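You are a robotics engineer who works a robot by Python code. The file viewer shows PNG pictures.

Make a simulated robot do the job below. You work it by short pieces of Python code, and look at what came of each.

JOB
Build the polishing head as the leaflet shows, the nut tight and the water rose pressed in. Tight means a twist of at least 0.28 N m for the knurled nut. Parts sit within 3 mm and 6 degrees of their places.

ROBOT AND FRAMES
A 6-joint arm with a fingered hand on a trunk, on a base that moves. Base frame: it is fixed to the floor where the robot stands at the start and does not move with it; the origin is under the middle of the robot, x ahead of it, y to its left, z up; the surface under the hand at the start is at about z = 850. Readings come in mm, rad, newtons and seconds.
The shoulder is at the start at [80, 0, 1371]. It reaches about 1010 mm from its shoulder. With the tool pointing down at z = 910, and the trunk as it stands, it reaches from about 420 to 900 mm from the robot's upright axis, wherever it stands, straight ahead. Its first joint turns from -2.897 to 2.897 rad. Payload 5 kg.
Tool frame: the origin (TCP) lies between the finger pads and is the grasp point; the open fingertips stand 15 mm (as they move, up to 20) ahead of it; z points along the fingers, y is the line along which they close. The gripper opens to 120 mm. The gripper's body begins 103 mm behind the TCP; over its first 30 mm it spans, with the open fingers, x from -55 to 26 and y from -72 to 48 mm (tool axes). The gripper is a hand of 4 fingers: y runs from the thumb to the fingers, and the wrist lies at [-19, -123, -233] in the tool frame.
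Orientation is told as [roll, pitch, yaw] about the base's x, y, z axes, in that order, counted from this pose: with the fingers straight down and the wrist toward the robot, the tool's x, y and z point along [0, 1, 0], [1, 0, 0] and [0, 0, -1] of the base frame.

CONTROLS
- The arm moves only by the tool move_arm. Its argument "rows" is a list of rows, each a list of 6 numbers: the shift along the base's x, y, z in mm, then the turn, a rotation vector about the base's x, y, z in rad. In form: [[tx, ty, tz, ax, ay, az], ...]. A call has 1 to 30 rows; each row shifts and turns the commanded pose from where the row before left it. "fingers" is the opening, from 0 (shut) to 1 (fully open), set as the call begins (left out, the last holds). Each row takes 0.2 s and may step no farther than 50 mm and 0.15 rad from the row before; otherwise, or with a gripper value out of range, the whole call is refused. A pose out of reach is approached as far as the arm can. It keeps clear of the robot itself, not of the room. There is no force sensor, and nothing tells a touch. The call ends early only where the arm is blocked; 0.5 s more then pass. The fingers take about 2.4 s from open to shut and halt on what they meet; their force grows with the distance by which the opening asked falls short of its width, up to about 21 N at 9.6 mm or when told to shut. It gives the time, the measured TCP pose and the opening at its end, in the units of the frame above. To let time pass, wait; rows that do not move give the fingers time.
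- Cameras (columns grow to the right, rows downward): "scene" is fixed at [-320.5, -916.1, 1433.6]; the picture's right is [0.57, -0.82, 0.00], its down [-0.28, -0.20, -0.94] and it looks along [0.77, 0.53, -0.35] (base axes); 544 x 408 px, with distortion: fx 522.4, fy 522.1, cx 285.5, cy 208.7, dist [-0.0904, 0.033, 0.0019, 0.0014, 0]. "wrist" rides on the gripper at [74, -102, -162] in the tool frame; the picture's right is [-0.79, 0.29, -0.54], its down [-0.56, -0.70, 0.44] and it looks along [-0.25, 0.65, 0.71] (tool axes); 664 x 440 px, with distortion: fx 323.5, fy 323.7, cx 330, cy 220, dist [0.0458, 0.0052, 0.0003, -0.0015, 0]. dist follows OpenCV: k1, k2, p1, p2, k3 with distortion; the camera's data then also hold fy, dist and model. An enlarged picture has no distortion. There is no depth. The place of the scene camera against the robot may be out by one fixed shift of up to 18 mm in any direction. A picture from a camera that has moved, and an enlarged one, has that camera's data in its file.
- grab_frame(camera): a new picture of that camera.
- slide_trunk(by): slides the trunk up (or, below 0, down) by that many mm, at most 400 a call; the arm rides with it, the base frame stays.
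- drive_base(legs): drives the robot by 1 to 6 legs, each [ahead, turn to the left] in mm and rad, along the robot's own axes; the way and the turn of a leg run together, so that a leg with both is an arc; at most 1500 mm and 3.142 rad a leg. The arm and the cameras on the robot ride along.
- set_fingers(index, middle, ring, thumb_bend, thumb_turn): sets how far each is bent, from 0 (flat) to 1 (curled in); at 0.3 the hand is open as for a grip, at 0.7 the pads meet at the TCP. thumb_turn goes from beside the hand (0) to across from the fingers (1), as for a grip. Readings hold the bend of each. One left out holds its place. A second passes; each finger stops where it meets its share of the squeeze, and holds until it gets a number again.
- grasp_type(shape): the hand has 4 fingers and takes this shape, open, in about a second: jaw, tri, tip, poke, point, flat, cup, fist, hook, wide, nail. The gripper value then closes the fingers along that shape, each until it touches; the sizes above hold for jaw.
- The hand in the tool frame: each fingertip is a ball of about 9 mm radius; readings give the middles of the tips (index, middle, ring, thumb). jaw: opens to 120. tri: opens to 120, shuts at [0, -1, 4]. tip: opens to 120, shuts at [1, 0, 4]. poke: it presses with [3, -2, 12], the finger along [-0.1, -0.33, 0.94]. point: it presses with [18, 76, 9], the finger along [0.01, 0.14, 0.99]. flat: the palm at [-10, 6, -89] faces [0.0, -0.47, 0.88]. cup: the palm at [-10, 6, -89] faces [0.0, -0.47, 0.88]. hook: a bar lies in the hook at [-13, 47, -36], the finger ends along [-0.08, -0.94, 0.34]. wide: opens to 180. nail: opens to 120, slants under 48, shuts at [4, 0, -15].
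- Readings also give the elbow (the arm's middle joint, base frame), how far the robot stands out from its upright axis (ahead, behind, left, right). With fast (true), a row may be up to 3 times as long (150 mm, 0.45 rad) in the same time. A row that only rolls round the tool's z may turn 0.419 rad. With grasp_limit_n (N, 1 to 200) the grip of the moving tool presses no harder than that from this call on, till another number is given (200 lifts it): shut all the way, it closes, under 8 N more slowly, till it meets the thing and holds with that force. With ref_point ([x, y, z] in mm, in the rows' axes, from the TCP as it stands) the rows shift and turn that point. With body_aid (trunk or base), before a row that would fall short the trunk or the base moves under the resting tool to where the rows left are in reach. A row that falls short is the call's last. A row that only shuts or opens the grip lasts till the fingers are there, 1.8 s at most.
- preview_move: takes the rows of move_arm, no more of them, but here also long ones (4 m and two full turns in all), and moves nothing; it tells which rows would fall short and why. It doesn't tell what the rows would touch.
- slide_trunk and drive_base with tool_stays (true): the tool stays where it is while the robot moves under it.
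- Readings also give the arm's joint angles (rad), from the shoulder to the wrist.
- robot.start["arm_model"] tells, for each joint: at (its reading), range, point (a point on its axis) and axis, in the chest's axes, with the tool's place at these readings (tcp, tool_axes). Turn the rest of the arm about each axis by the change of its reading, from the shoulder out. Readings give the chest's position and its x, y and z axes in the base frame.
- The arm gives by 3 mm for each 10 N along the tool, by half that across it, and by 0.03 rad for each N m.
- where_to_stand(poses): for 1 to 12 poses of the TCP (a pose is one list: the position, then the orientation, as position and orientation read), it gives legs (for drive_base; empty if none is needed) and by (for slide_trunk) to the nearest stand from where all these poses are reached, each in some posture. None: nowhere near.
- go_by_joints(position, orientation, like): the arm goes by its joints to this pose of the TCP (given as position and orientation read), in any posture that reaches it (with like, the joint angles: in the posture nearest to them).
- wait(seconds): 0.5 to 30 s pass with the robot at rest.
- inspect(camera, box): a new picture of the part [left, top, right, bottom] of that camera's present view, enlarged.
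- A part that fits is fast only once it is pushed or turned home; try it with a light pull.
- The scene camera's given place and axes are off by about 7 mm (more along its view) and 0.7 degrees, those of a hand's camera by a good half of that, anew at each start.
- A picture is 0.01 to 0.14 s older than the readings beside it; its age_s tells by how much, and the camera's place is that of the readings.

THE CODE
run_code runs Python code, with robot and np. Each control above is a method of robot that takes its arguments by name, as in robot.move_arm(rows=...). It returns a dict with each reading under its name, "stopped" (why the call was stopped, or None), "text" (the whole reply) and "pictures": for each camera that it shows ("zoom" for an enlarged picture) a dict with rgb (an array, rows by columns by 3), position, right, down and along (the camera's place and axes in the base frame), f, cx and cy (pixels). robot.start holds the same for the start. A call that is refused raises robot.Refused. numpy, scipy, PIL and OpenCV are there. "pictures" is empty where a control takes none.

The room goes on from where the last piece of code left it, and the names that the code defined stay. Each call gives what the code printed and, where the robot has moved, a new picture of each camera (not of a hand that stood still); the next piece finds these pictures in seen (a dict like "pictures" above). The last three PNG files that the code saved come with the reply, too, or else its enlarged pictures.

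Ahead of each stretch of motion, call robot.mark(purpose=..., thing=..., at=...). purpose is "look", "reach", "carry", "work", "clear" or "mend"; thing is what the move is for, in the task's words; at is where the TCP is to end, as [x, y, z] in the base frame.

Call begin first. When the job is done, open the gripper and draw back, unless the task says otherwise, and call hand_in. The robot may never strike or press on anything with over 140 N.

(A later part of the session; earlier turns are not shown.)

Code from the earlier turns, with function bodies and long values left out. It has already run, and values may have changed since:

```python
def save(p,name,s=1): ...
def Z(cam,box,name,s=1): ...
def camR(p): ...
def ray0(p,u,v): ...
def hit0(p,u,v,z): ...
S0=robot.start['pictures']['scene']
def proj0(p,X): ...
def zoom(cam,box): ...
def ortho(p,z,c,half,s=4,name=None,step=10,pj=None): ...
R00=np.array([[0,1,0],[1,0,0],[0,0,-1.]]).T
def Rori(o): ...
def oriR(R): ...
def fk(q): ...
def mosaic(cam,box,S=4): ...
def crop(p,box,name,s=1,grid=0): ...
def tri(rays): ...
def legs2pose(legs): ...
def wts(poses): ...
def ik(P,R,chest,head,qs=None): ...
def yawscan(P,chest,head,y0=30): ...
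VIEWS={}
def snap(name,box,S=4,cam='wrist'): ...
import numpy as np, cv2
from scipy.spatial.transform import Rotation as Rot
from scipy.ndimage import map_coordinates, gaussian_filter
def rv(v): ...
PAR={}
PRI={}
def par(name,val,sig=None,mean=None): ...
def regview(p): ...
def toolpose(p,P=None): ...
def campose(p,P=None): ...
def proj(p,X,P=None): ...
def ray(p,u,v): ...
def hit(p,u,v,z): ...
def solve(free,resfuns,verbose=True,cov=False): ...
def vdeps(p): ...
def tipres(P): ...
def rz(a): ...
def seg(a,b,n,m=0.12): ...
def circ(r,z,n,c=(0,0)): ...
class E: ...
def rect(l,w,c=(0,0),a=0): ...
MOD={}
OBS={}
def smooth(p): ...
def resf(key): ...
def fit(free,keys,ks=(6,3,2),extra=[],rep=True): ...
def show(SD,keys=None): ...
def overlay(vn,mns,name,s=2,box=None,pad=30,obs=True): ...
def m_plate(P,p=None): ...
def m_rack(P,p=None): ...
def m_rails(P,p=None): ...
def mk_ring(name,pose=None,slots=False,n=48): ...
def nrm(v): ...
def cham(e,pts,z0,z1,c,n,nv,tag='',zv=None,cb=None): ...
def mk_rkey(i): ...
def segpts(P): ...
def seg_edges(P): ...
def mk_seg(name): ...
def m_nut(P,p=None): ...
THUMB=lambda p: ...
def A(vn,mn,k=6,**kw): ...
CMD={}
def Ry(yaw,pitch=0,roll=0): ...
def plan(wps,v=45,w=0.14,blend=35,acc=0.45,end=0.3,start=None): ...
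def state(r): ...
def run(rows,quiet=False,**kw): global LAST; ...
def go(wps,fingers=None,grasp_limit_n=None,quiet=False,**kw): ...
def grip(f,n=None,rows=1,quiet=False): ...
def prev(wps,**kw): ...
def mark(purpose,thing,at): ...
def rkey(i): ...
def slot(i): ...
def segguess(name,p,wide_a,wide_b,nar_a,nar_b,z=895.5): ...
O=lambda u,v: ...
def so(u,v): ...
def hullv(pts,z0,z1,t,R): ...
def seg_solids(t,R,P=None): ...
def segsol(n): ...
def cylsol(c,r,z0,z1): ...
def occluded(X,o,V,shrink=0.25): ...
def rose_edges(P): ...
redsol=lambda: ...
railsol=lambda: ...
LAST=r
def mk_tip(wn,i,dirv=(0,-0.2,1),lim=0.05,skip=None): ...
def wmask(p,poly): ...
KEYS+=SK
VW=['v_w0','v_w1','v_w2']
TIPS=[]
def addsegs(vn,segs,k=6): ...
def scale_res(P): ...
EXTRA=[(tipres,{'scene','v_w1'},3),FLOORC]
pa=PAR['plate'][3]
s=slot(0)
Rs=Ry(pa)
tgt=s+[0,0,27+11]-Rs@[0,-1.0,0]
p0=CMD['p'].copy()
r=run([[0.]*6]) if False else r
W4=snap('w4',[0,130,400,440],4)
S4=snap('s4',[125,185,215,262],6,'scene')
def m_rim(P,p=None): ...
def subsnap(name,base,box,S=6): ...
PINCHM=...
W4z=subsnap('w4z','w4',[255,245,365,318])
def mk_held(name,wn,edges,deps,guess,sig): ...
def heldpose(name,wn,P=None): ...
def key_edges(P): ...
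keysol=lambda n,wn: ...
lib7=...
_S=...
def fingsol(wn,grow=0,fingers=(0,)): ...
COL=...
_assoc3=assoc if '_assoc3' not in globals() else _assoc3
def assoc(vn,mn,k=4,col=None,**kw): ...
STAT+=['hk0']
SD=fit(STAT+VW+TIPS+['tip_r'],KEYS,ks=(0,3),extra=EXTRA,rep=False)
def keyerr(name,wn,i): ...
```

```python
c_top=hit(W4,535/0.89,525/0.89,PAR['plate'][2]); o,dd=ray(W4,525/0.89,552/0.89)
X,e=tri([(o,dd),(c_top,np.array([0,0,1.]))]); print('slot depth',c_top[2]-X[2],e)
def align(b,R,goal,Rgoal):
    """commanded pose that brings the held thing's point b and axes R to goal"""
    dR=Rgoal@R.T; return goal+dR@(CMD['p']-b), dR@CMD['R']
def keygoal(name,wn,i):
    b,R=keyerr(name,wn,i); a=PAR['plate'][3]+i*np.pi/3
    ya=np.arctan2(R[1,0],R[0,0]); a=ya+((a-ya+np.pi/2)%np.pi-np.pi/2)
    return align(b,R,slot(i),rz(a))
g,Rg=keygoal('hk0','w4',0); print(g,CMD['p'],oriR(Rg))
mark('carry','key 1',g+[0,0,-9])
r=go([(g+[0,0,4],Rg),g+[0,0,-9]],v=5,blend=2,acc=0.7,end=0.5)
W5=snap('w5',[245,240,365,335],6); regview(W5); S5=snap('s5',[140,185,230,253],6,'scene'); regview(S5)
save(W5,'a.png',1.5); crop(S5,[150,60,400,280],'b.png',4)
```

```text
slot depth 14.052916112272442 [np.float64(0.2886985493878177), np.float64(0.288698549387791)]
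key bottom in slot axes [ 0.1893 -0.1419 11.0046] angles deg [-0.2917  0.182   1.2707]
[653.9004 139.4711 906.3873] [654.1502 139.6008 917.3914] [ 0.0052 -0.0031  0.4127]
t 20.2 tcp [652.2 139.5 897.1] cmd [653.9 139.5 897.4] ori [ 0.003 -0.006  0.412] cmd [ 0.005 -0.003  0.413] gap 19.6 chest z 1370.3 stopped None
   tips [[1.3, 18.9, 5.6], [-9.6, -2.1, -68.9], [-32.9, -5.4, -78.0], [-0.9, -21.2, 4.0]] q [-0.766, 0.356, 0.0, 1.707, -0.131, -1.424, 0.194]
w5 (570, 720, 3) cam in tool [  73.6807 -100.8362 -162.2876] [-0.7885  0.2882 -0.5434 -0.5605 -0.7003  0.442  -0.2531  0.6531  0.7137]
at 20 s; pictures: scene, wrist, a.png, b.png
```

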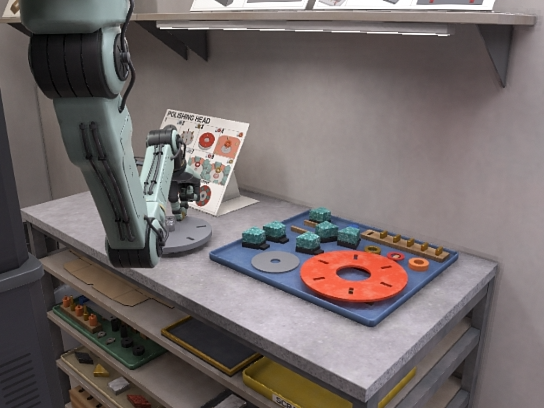

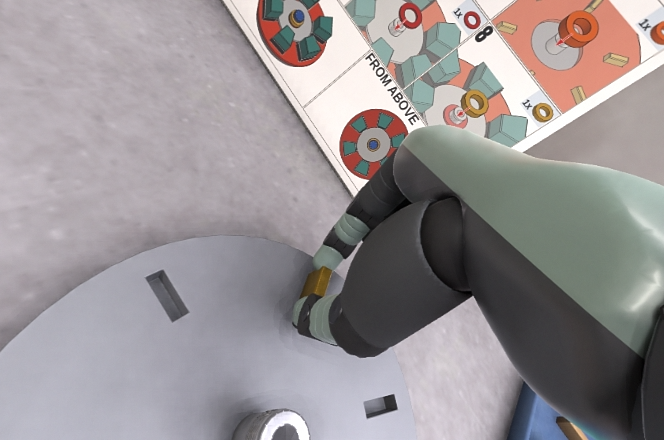

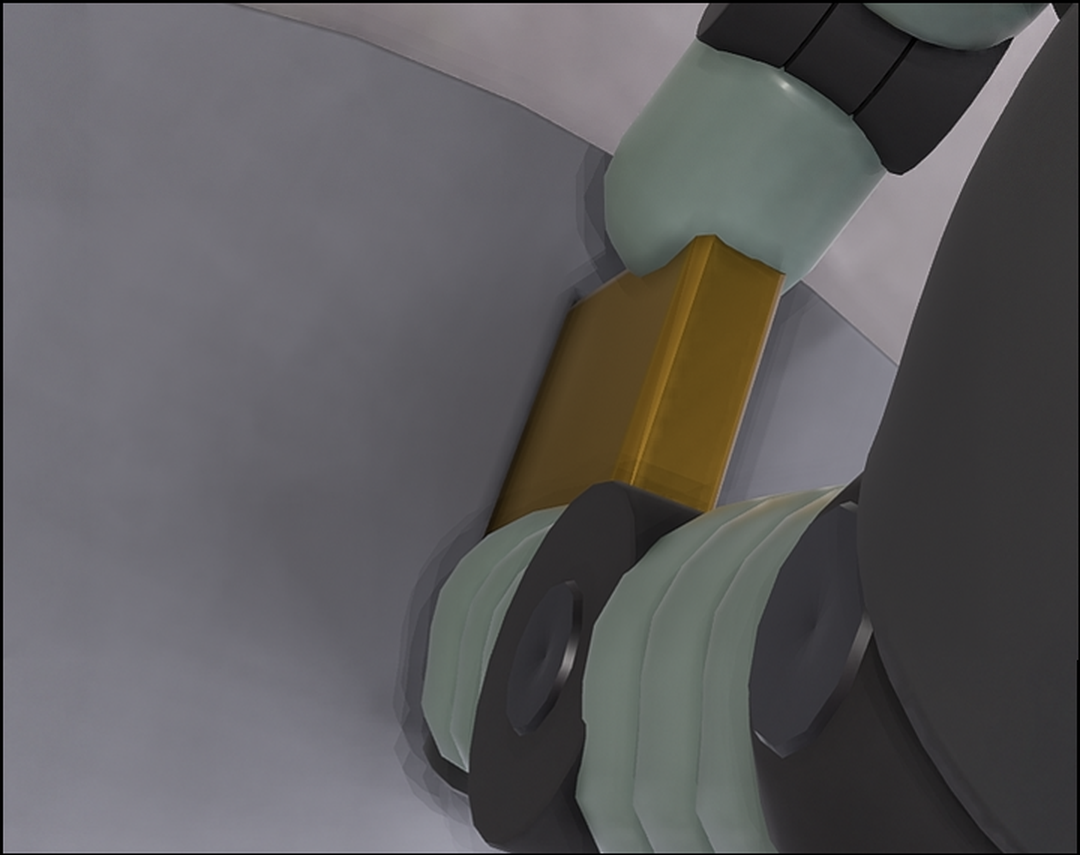

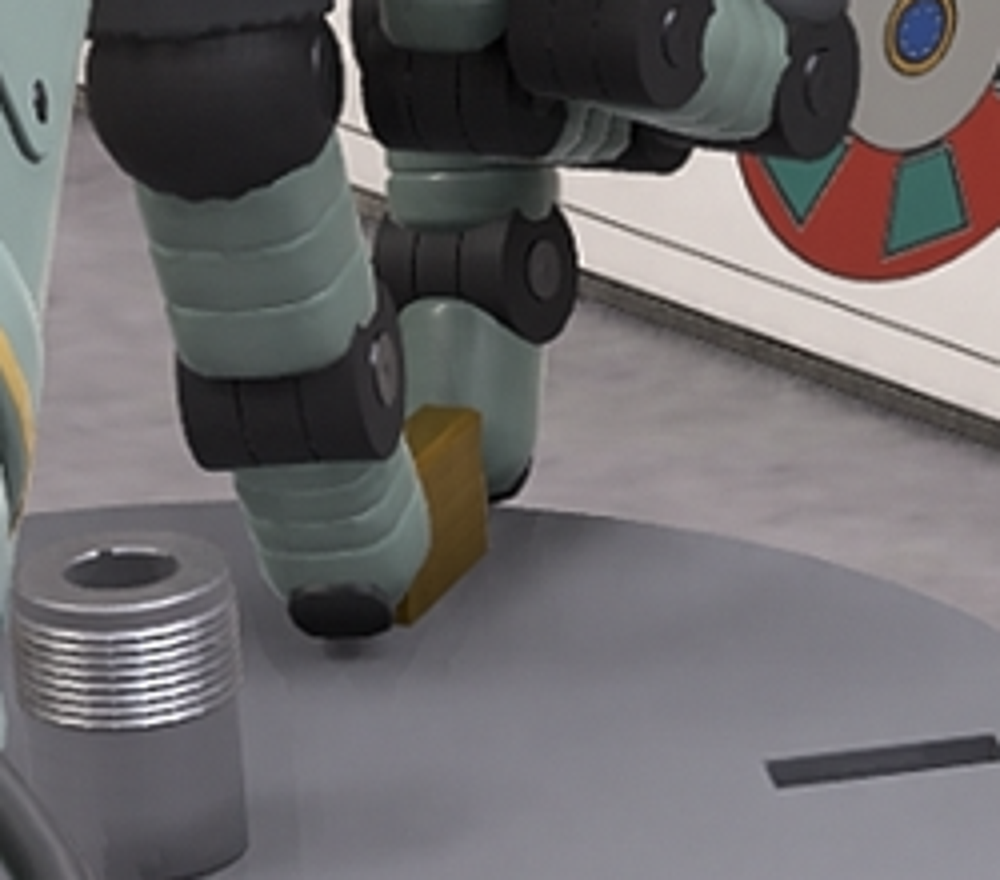

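```python
def fetch_key(i,label):
    Rk=Ry(PAR['rack'][3]-0.005); g=rkey(i)+[0,0,-4.6]-Rk@np.array([0.15,-1.0,4.6])+[0,0,-0.4]
    mark('reach',label,g); p0=CMD['p'].copy()
    go([p0+[0,0,55],(g+[-25,15,75],Rk),g+[0,0,30],g],end=0.2,blend=30)
    return g
r=go([CMD['p']+[0,0,-1.8]],v=5,quiet=True)
mark('clear','key 1',CMD['p']); r=grip(43/120)
g=fetch_key(5,'key 2')
S6=snap('s6',[140,185,230,253],6,'scene'); regview(S6)
def mk_pkey(i):
    par('pk%d'%i,[0,0,12.8,0,0,0],[1,1,5,.05,.05,.05])
    def f(P,p=None):
        x,y,z,a=P['plate']; l,w,h,c=P['key_d']; q=P['pk%d'%i]; R=rz(a+i*np.pi/3)
        e=cham(E(),rect(l,w),-h,0,c,[10,4,10,4],6,zv=(-12,-c))
        return e.out(np.array([x,y,z])+R@(q[:3]+[P['plate_d'][1],0,0]),R@rv([q[4],q[5],0])@rz(q[3]))
    MOD['pk%d'%i]=(f,['pk%d'%i,'plate','key_d','plate_d'])
for i in range(6): mk_pkey(i)
assoc('s6','pk0',k=6,sil=True,col='brass',tags=['top','tsh','ver']); SD=fit(['pk0'],[('s6','pk0')],ks=(0,4,3)); show(SD)
overlay('s6',['pk0'],'a.png',8)
W6=snap('w6',[230,215,400,340],6); regview(W6); overlay('w6',['rk5'],'b.png',1.2,box=[0,0,1019,750])
```

```text
t 22.5 tcp [654.2 139.6 896. ] cmd [653.9 139.5 895.6] ori [ 0.002 -0.006  0.411] cmd [ 0.005 -0.003  0.413] gap 44.2 chest z 1370.3 stopped None
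   tips [[-0.1, 31.1, 4.1], [-10.7, -5.5, -56.8], [-33.0, -7.4, -66.6], [0.1, -31.7, 4.2]] q [-0.766, 0.354, 0.0, 1.705, -0.131, -1.421, 0.195]
t 27.2 tcp [ 890.1 -532.4  885.3] cmd [ 888.4 -530.6  882.7] ori [-0.003  0.    -0.09 ] cmd [ 0.     0.    -0.092] gap 44.2 chest z 1370.3 stopped None
   tips [[-0.1, 31.1, 4.1], [-10.8, -5.3, -56.4], [-33.0, -7.4, -66.6], [0.1, -31.7, 4.2]] q [0.339, 0.967, 0.0, 0.56, 0.283, -0.935, -0.487]
('s6', 'pk0') 16 med 0.06; 
  pk0 [ 0.0818 -0.068  16.043   0.0063  0.0013 -0.0043] +- [0.923 0.405 0.681 0.007 0.026 0.046]
w6 (750, 1019, 3) cam in tool [  74.6917 -102.6723 -161.6248] [-0.789   0.2879 -0.5428 -0.5606 -0.6989  0.4441 -0.2515  0.6547  0.7128]
at 27 s; pictures: scene, wrist, a.png, b.png
```

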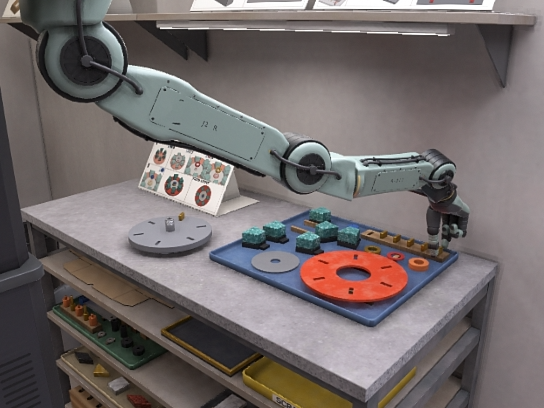

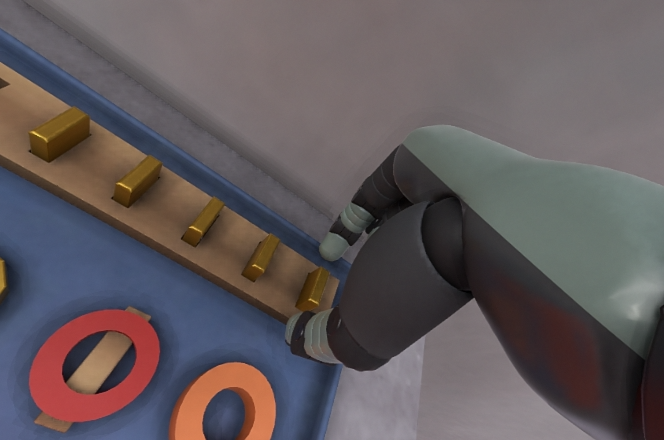

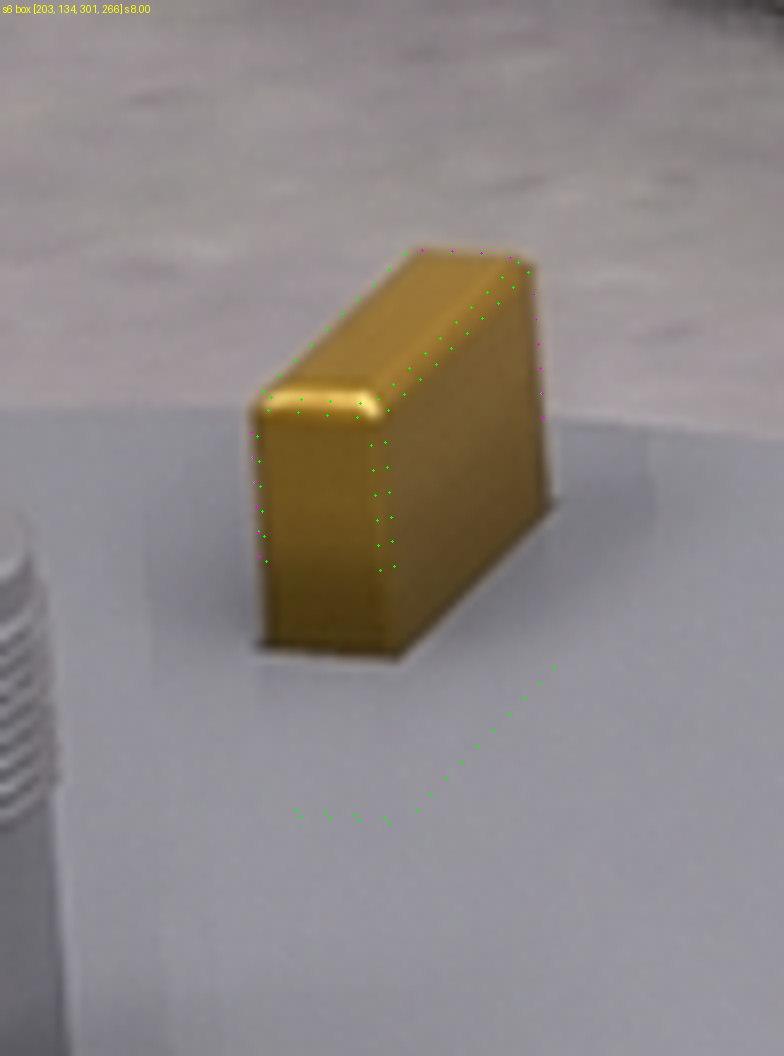

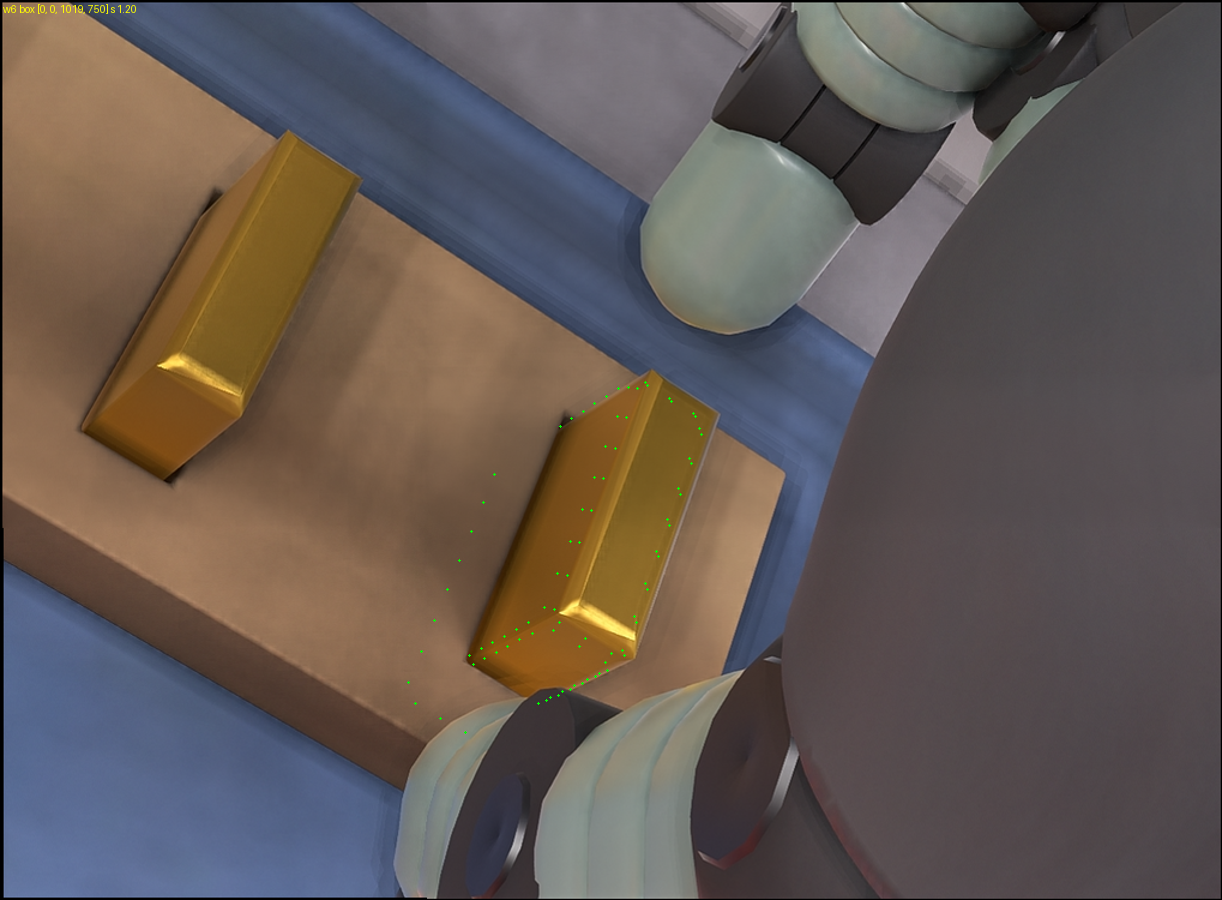

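```python
par('sdepth',[11.0])
def m_sfloor(P,p=None):
    x,y,z,a=P['plate']; R,rs,sl,sw,th=P['plate_d']; e=E()
    for i in range(6): e.poly(rect(sl,sw,(rs,0),i*np.pi/3),-P['sdepth'][0],[8,3,8,3],'slot%d'%i,0.1)
    return e.out(np.array([x,y,z]),rz(a))
MOD['sfloor']=(m_sfloor,['sdepth']); PAR['sdepth'][0]=10
overlay('w4',['sfloor'],'a.png',4,box=[510,570,720,800]); overlay('w4',['sfloor'],'b.png',5,box=[1310,1050,1500,1190])
W6['masks']=[wmask(W6,[(280,335),(285,312),(300,303),(335,300),(345,260),(380,215),(400,120),(664,120),(664,440),(600,440),(500,370),(470,300),(385,372),(345,372),(300,365)])]
ks=[]
for mn in ('rk4','rk5'): assoc('w6',mn,k=14,sil=True,tags=['top','tsh','ver'],thr=2); ks.append(('w6',mn))
assoc('w6','rack',k=14,no=['bot','ver']); ks.append(('w6','rack'))
SD=fit(['v_w6'],ks,ks=(0,8,4)); print(toolpose(W6)[0],CMD['p'])
```

```text
('w6', 'rk4') 23 med 1.05; ('w6', 'rk5') 16 med 1.74; ('w6', 'rack') 16 med 1.39; 
[ 888.5068 -530.7012  885.3533] [ 888.4128 -530.5656  882.705 ]
at 27 s; pictures: a.png, b.png
```

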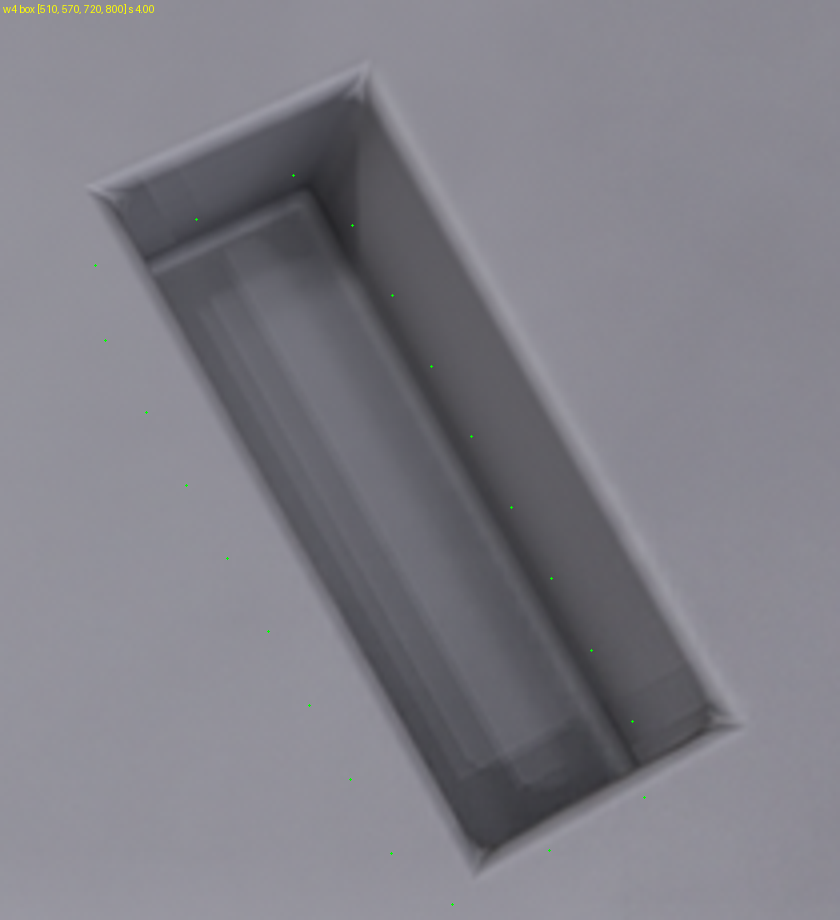

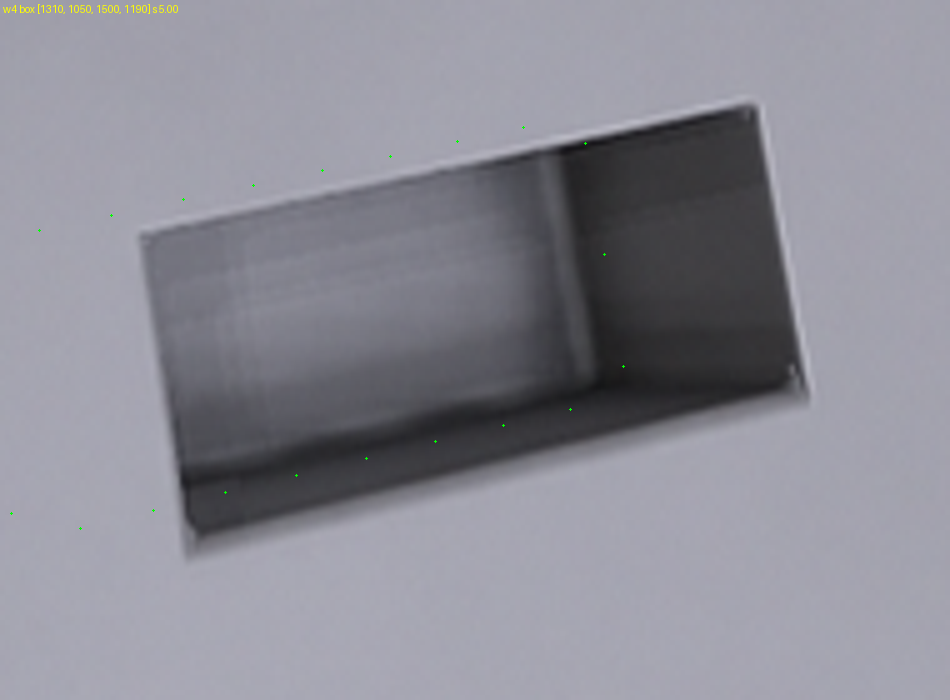

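```python
NV=[6]
def carry_key(i,yaw,label,via=None):
    s=slot(i); Rs=Ry(yaw-0.015); tgt=s+[0,0,27+10]-Rs@[0.2,-1.0,0]
    mark('carry',label,tgt); p0=CMD['p'].copy()
    rows=plan([p0+[0,0,22]],v=12,acc=0.4,end=1)
    rows+=plan([p0+[-10,10,75]]+(via or [])+[(tgt+[15,-25,45],Rs),tgt],start=(p0+[0,0,22],CMD['R']))
    return run(rows)
def look_key(i,sbox=None):
    NV[0]+=1; wn='w%d'%NV[0]; sn='s%d'%NV[0]; hn='hk_'+wn
    W=snap(wn,[20,200,420,440],4); regview(W); W['masks']=[wmask(W,PINCHM)]
    Wz=subsnap(wn+'z',wn,[255,245,365,318]); Wz['masks']=[]
    c=proj(dict(S0,cam='scene',R=camR(S0)),slot(i)+[0,0,15])[0]
    S=snap(sn,[c[0]-45,c[1]-34,c[0]+45,c[1]+34],6,'scene'); regview(S)
    mk_held(hn,wn,key_edges,['key_d'],[-1.0,0.2,0.4,0.02,0,0],[.6,1,1,.04,.06,.03])
    sol=lambda:keysol(hn,wn)+[cylsol(PAR['plate'],12.5,880,914)]+[hullv(rect(28,10),0,17,slot(j),rz(PAR['plate'][3]+j*np.pi/3)) for j in PLACED]
    no=['rim','bore']+['slot%d'%j for j in PLACED]
    A(wn,'plate',k=10,no=no,solids=sol); A(wn,'rim',k=10,sig=2,solids=sol)
    ks=[(wn,'plate'),(wn,'rim')]
    for j in PLACED:
        if A(wn,'pk%d'%j,k=10,sil=True,col='brass',tags=['top','tsh','ver'],sig=1.5): pass
    SD=fit(['v_'+wn],ks,ks=(0,6,3)); show(SD); VW.append('v_'+wn)
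    ks=[]
    if A(wn+'z',hn,k=12,sil=True,col='brass',solids=lambda:fingsol(wn),sig=0.8): ks.append((wn+'z',hn))
    if A(sn,hn,k=4,sil=True,col='brass',solids=lambda:fingsol(wn)+[cylsol(PAR['plate'],12.5,880,914)],behind=lambda:[hullv(rect(28,10),0,17,slot(j),rz(PAR['plate'][3]+j*np.pi/3)) for j in PLACED]): ks.append((sn,hn))
    SD=fit([hn],ks,ks=(0,6,3)); show(SD); STAT.append(hn)
    overlay(wn+'z',[hn,'plate'],'a.png',1.6,box=[0,0,660,440]); overlay(sn,[hn],'b.png',4,pad=70); overlay(wn,['plate'],'c.png',0.7,box=[0,0,W['rgb'].shape[1],W['rgb'].shape[0]])
    keyerr(hn,wn,i); print('actual-cmd',toolpose(W)[0]-CMD['p'],oriR(toolpose(W)[1])-oriR(CMD['R']))
    return hn,wn
PLACED=[0]; pa=PAR['plate'][3]
r=grip(0,14)
r=carry_key(1,pa+np.pi/3,'key 2')
hn,wn=look_key(1)
```

```text
t 29.3 tcp [ 889.9 -531.9  884.9] cmd [ 888.4 -530.6  882.7] ori [-0.003  0.    -0.09 ] cmd [ 0.     0.    -0.092] gap 20.8 chest z 1370.3 stopped None
   tips [[1.1, 18.5, 4.8], [-11.2, -4.0, -63.7], [-32.9, -7.7, -73.3], [-0.4, -21.3, 3.2]] q [0.339, 0.965, 0.0, 0.562, 0.283, -0.937, -0.487]
t 34.6 tcp [583.  191.  916.6] cmd [583.8 189.4 916.5] ori [0.003 0.002 1.475] cmd [-0.     0.     1.467] gap 20.0 chest z 1370.5 stopped None
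   tips [[1.1, 18.5, 4.8], [-10.9, -2.9, -69.2], [-33.3, -5.4, -77.3], [-0.1, -20.6, 3.2]] q [-0.709, 0.449, 0.0, 1.625, 0.492, -1.63, -0.756]
w7 (955, 1578, 3) cam in tool [  75.1339 -102.7347 -162.2702] [-0.7901  0.2856 -0.5423 -0.5578 -0.7017  0.4432 -0.254   0.6527  0.7138]
('w7', 'plate') 31 med 0.51; ('w7', 'rim') 23 med 0.64; 
  v_w7 [ 0.3393 -0.5604 -0.0161 -0.     -0.     -0.0002] +- [0.031 0.045 0.114 0.    0.    0.   ]
('w7z', 'hk_w7') 31 med 0.18; 
  hk_w7 [-1.2665  0.3023 -0.4404  0.0404 -0.0143 -0.0117] +- [0.475 0.273 0.603 0.005 0.003 0.012]
key bottom in slot axes [ 0.6328  0.875  10.0497] angles deg [-0.6286 -0.6087  1.7249]
actual-cmd [-1.0006  0.6973  0.3097] [0.0037 0.0007 0.0046]
at 35 s; pictures: scene, wrist, a.png, b.png, c.png
```

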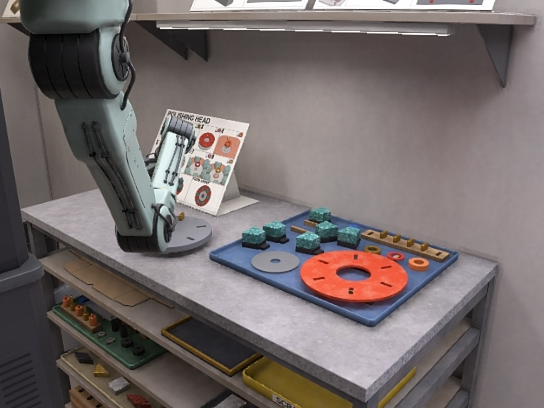

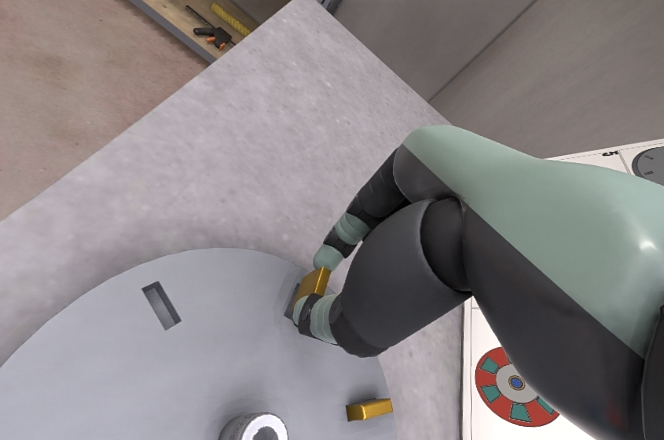

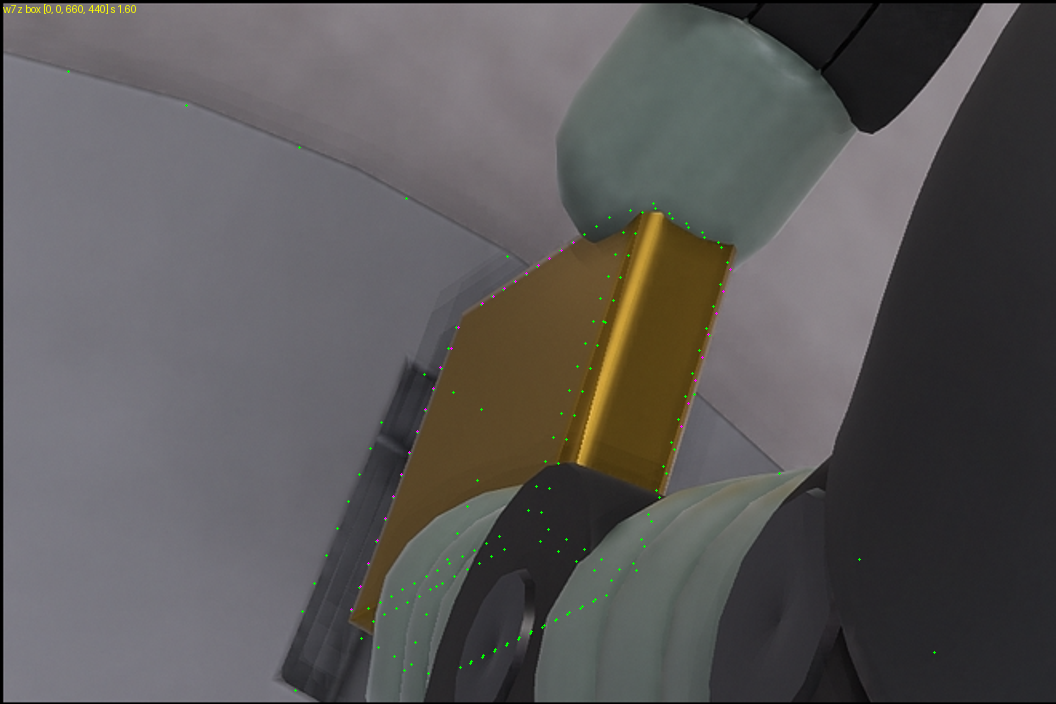

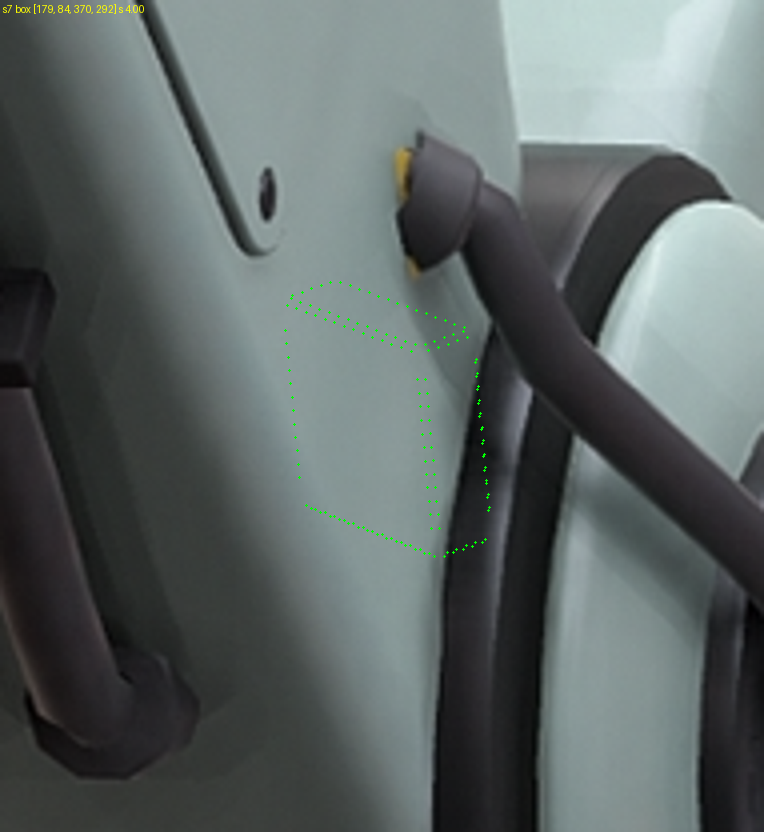

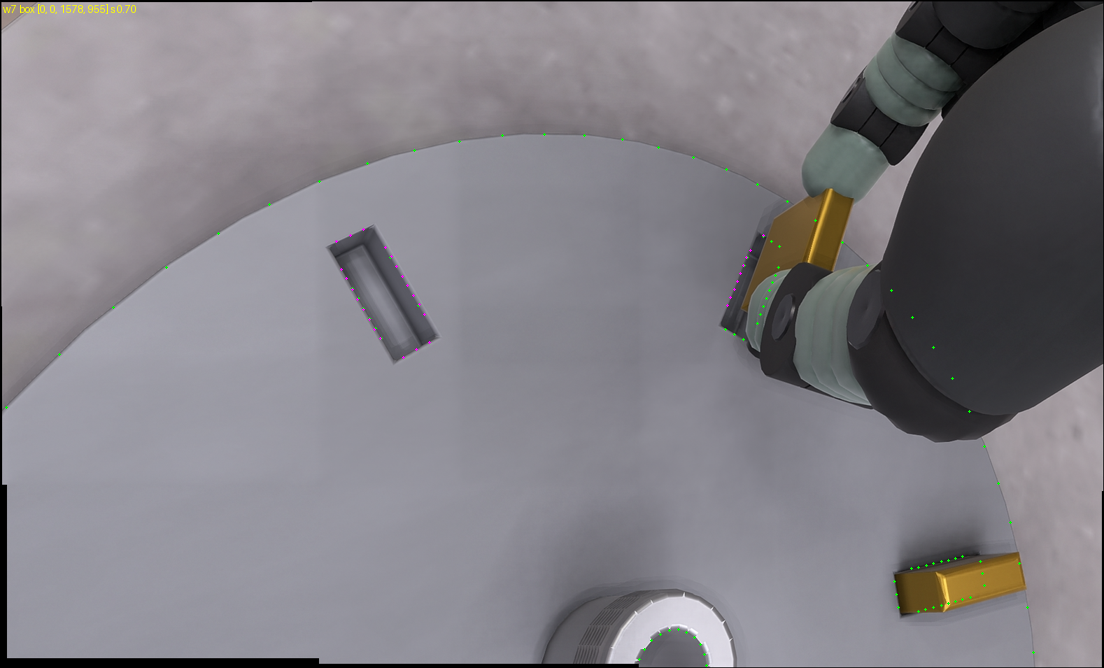

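```python
def tighten(hn,wn):
    t=VIEWS[wn]['tips']; PRI[hn][0][0]=(t[0][1]+t[3][1])/2+0.09; PRI[hn][1][0]=0.2
    ks=[k for k in OBS if k[1]==hn]; SD=fit([hn],ks,ks=(0,3),rep=False); show(SD)
tighten(hn,wn)
g,Rg=keygoal(hn,wn,1)
r=go([(g+[0,0,5],Rg),g+[0,0,2]],v=5,blend=2,acc=0.7,end=0.5)
def recheck(i,hn0):
    NV[0]+=1; wn='w%d'%NV[0]
    W=snap(wn,[20,200,420,440],4); regview(W); W['masks']=[wmask(W,PINCHM)]
    mk_held('tmp',wn,key_edges,['key_d'],PAR[hn0],1)
    sol=lambda:keysol('tmp',wn)+[cylsol(PAR['plate'],12.5,880,914)]+[hullv(rect(28,10),0,17,slot(j),rz(PAR['plate'][3]+j*np.pi/3)) for j in PLACED]
    assoc(wn,'plate',k=10,no=['rim','bore']+['slot%d'%j for j in PLACED],solids=sol); assoc(wn,'rim',k=10,sig=2,solids=sol)
    SD=fit(['v_'+wn],[(wn,'plate'),(wn,'rim')],ks=(0,6,3))
    keyerr('tmp',wn,i); print('actual-cmd',toolpose(W)[0]-CMD['p'],oriR(toolpose(W)[1])-oriR(CMD['R']))
    c=proj(W,slot(i)+[0,0,10])[0]; overlay(wn,['tmp','plate'],'a.png',3,box=[c[0]-150,c[1]-170,c[0]+150,c[1]+150])
    return wn
wn2=recheck(1,hn)
```

```text
hk_w7 [-1.0067  0.1801 -0.7153  0.0393 -0.0131 -0.0083] +- [0.194 0.179 0.394 0.005 0.003 0.01 ]
key bottom in slot axes [0.7999 0.7835 9.773 ] angles deg [-0.5529 -0.4167  1.6578]
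t 35.5 tcp [584.2 189.6 908.5] cmd [584.8 188.7 908.7] ori [0.011 0.006 1.439] cmd [0.009 0.008 1.438] gap 20.0 chest z 1370.5 stopped None
   tips [[1.1, 18.5, 4.8], [-10.9, -2.9, -69.2], [-33.3, -5.4, -77.3], [-0.1, -20.6, 3.2]] q [-0.709, 0.44, 0.0, 1.613, 0.478, -1.609, -0.735]
w8 (955, 1578, 3) cam in tool [  72.2705 -101.7194 -163.0075] [-0.7895  0.2898 -0.5411 -0.5603 -0.7001  0.4426 -0.2506  0.6526  0.7151]
('w8', 'plate') 28 med 0.54; ('w8', 'rim') 22 med 0.63; 
key bottom in slot axes [-0.198  -0.9508  1.9975] angles deg [-0.0257 -0.1164 -0.1709]
actual-cmd [-0.0618  0.3908  0.3147] [ 0.0034 -0.0014  0.0017]
at 36 s; pictures: scene, wrist, a.png
```

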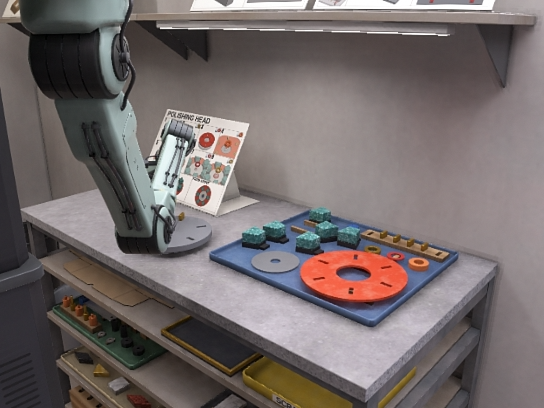

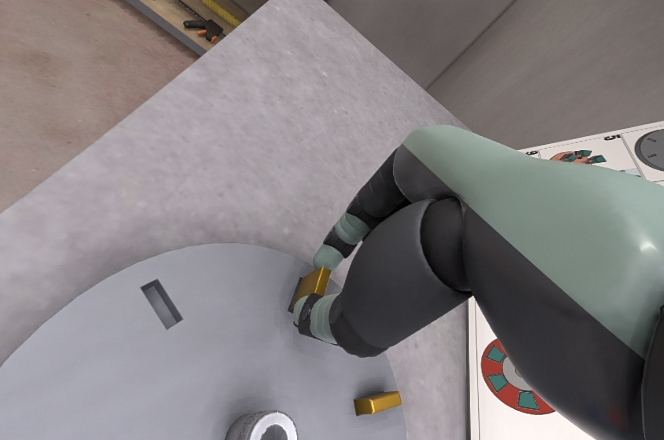

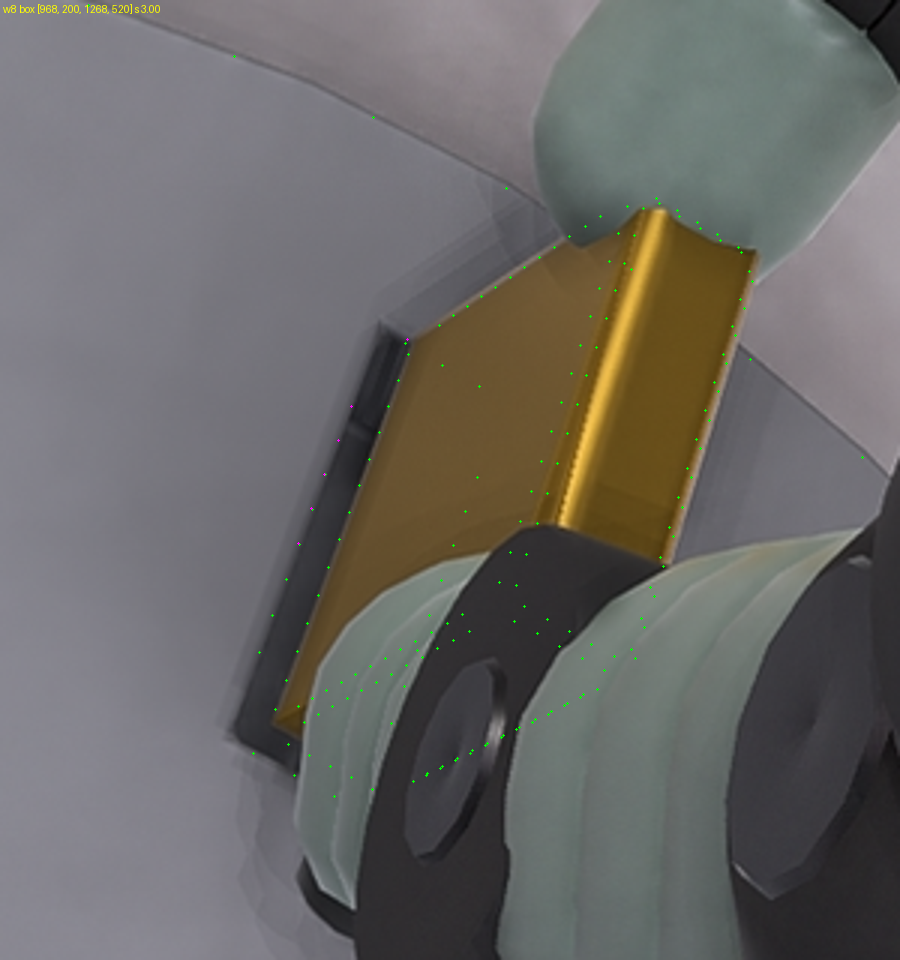

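```python
g,Rg=keygoal('tmp',wn2,1)
r=go([(g+[0,0,1.5],Rg),g+[0,0,-10.3]],v=4,blend=0.5,acc=0.35,end=0.5)
def peek(name='a.png',box=[245,235,365,335],s=1.3):
    p=zoom('wrist',box); save(p,name,s)
peek()
```

```text
key bottom in slot axes [-0.198  -0.9508  1.9975] angles deg [-0.0257 -0.1164 -0.1709]
t 36.8 tcp [583.4 189.1 896.8] cmd [583.9 189.  896.4] ori [0.011 0.006 1.439] cmd [0.01  0.01  1.441] gap 20.0 chest z 1370.5 stopped None
   tips [[1.1, 18.5, 4.8], [-10.9, -2.9, -69.2], [-33.3, -5.4, -77.3], [-0.1, -20.6, 3.2]] q [-0.71, 0.429, 0.0, 1.595, 0.478, -1.583, -0.747]
at 37 s; pictures: scene, wrist, a.png
```

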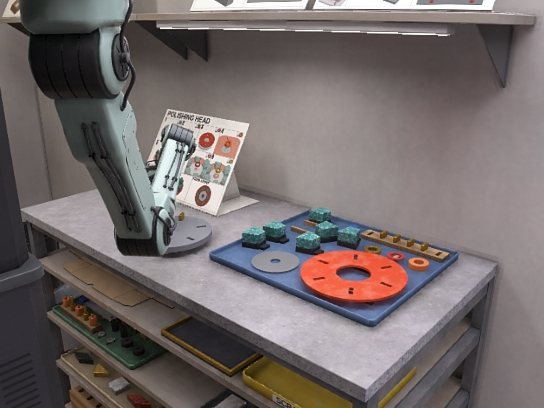

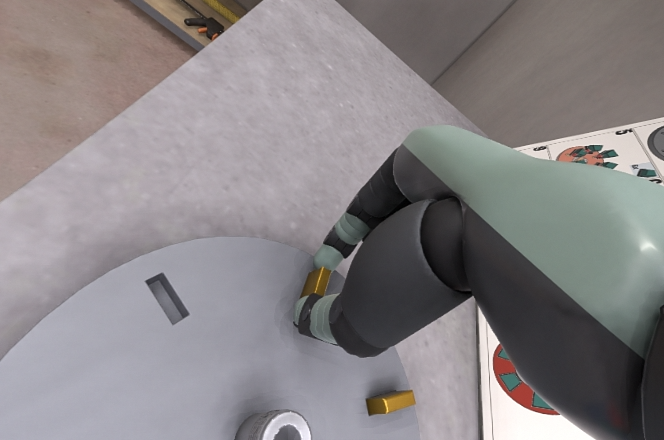

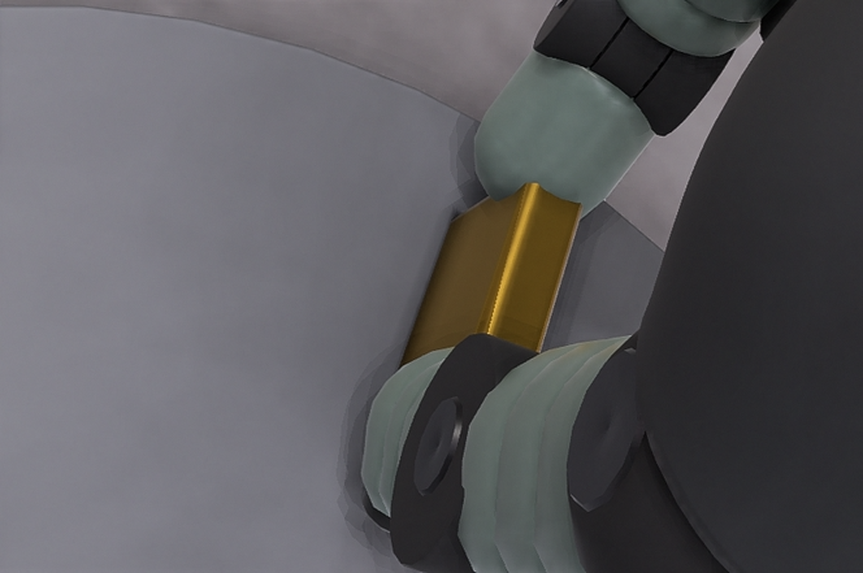

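```python
def fetch_key(i,label):
    Rk=Ry(PAR['rack'][3]-0.005); g=rkey(i)+[0,0,-4.6]-Rk@np.array([0.15,-1.0,4.6])+[0,0,-1.0]
    mark('reach',label,g); p0=CMD['p'].copy()
    go([p0+[0,0,60],(g+[-25,15,75],Rk),g+[0,0,30],g],end=0.16,blend=30)
    return g
def carry_key(i,yaw,label,via=None):
    s=slot(i); Rs=Ry(yaw-0.028); tgt=s+[0,0,27+5]-Rs@[0.3,-0.9,0]-[0.1,0.35,0]
    mark('carry',label,tgt); p0=CMD['p'].copy()
    rows=plan([p0+[0,0,22]],v=12,acc=0.4,end=1)
    rows+=plan([p0+[-10,10,75]]+(via or [])+[(tgt+[0,0,55],Rs),tgt],start=(p0+[0,0,22],CMD['R']),end=0.12)
    return run(rows)
mark('clear','key 2',CMD['p']); r=grip(43/120,quiet=True); PLACED.append(1); PAR['pk0'][:]=PAR['pk1'][:]=[0,0,16,0,0,0]
for i in range(6): PAR['pk%d'%i][2]=16; PRI['pk%d'%i][0][2]=16
g=fetch_key(4,'key 3')
r=grip(0,14)
assert 17<r['finger_gap']<23
r=carry_key(3,pa,'key 3')
hn,wn=look_key(3); tighten(hn,wn); keyerr(hn,wn,3)
```

```text
t 43.7 tcp [ 892.5 -491.2  882.6] cmd [ 891.9 -490.7  882.1] ori [ 0.002  0.001 -0.094] cmd [ 0.     0.    -0.092] gap 44.6 chest z 1370.5 stopped None
   tips [[1.0, 29.0, 4.4], [-11.8, -4.8, -55.3], [-32.4, -8.1, -65.4], [0.4, -31.7, 2.4]] q [0.288, 0.885, 0.0, 0.716, 0.237, -0.995, -0.4]
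t 45.2 tcp [ 892.7 -490.7  882.6] cmd [ 891.9 -490.7  882.1] ori [-0.001  0.001 -0.094] cmd [ 0.     0.    -0.092] gap 23.4 chest z 1370.5 stopped None
   tips [[1.4, 21.5, 4.1], [-11.8, -4.8, -55.3], [-32.4, -8.1, -65.4], [0.6, -21.6, 2.9]] q [0.286, 0.883, 0.0, 0.721, 0.234, -0.997, -0.396]
Traceback (most recent call last):
  File "code38", line 17, in <module>
    assert 17<r['finger_gap']<23
           ^^^^^^^^^^^^^^^^^^^^^
AssertionError
at 45 s; pictures: scene, wrist
```

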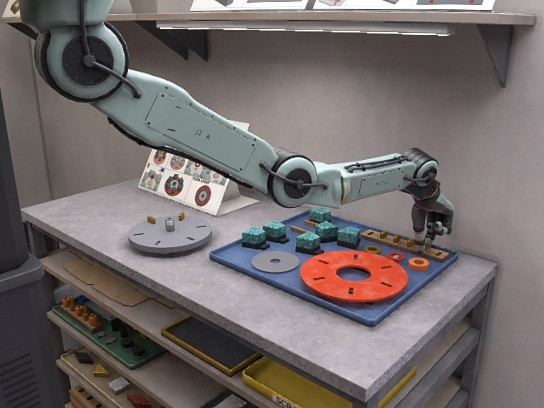

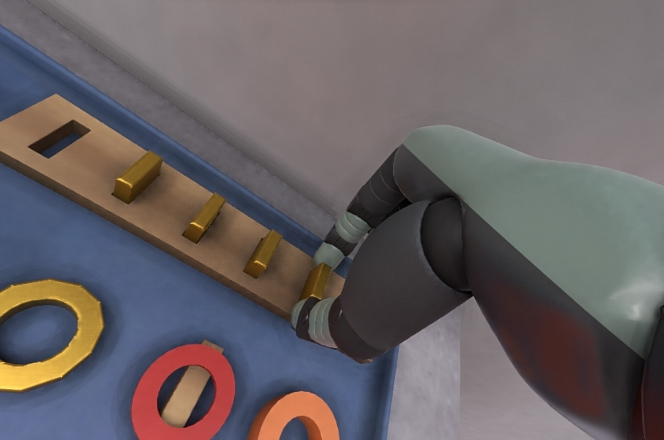

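```python
peek(); Z('scene',[385,215,475,283],'b.png',2); print(LAST['bend'])
```

```text
[0.61, 0.93, 0.95, 0.62, 1.0]
at 45 s; pictures: a.png, b.png
```

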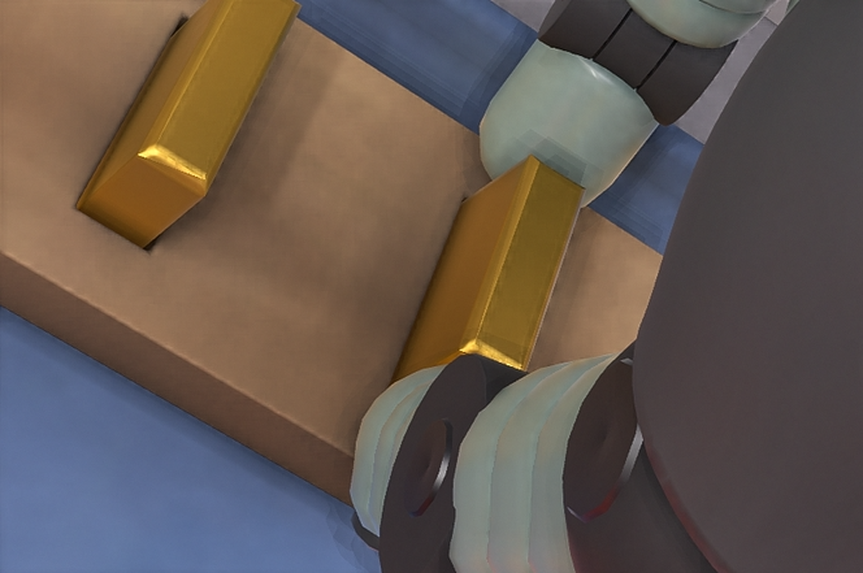

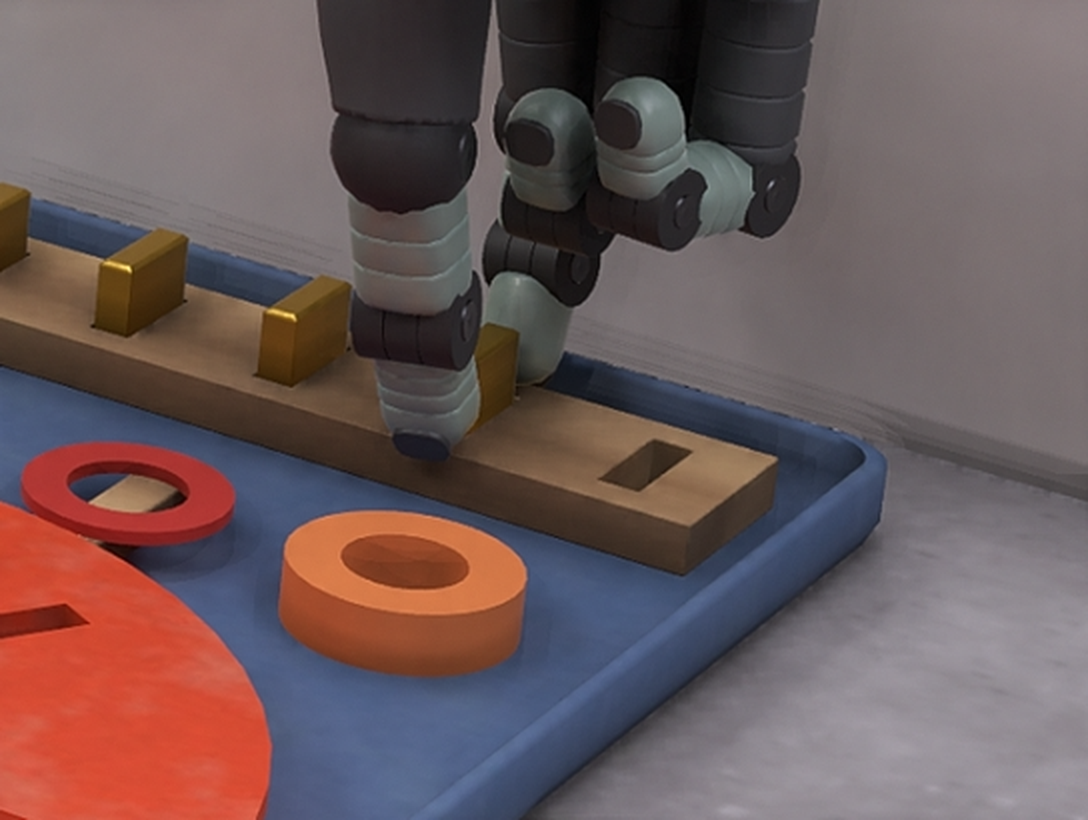

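```python
r=run([[0.]*6]*2); print(r['bend'])
```

```text
t 46.1 tcp [ 892.7 -491.   882.4] cmd [ 891.9 -490.7  882.1] ori [-0.001 -0.001 -0.094] cmd [ 0.     0.    -0.092] gap 23.1 chest z 1369.3 stopped None
   tips [[2.1, 20.8, 4.7], [-10.5, -4.0, -66.7], [-33.5, -7.0, -75.3], [-0.5, -21.6, 3.1]] q [0.286, 0.881, 0.0, 0.723, 0.236, -0.995, -0.396]
[0.61, 0.99, 1.0, 0.62, 1.0]
at 46 s; pictures: scene, wrist
```

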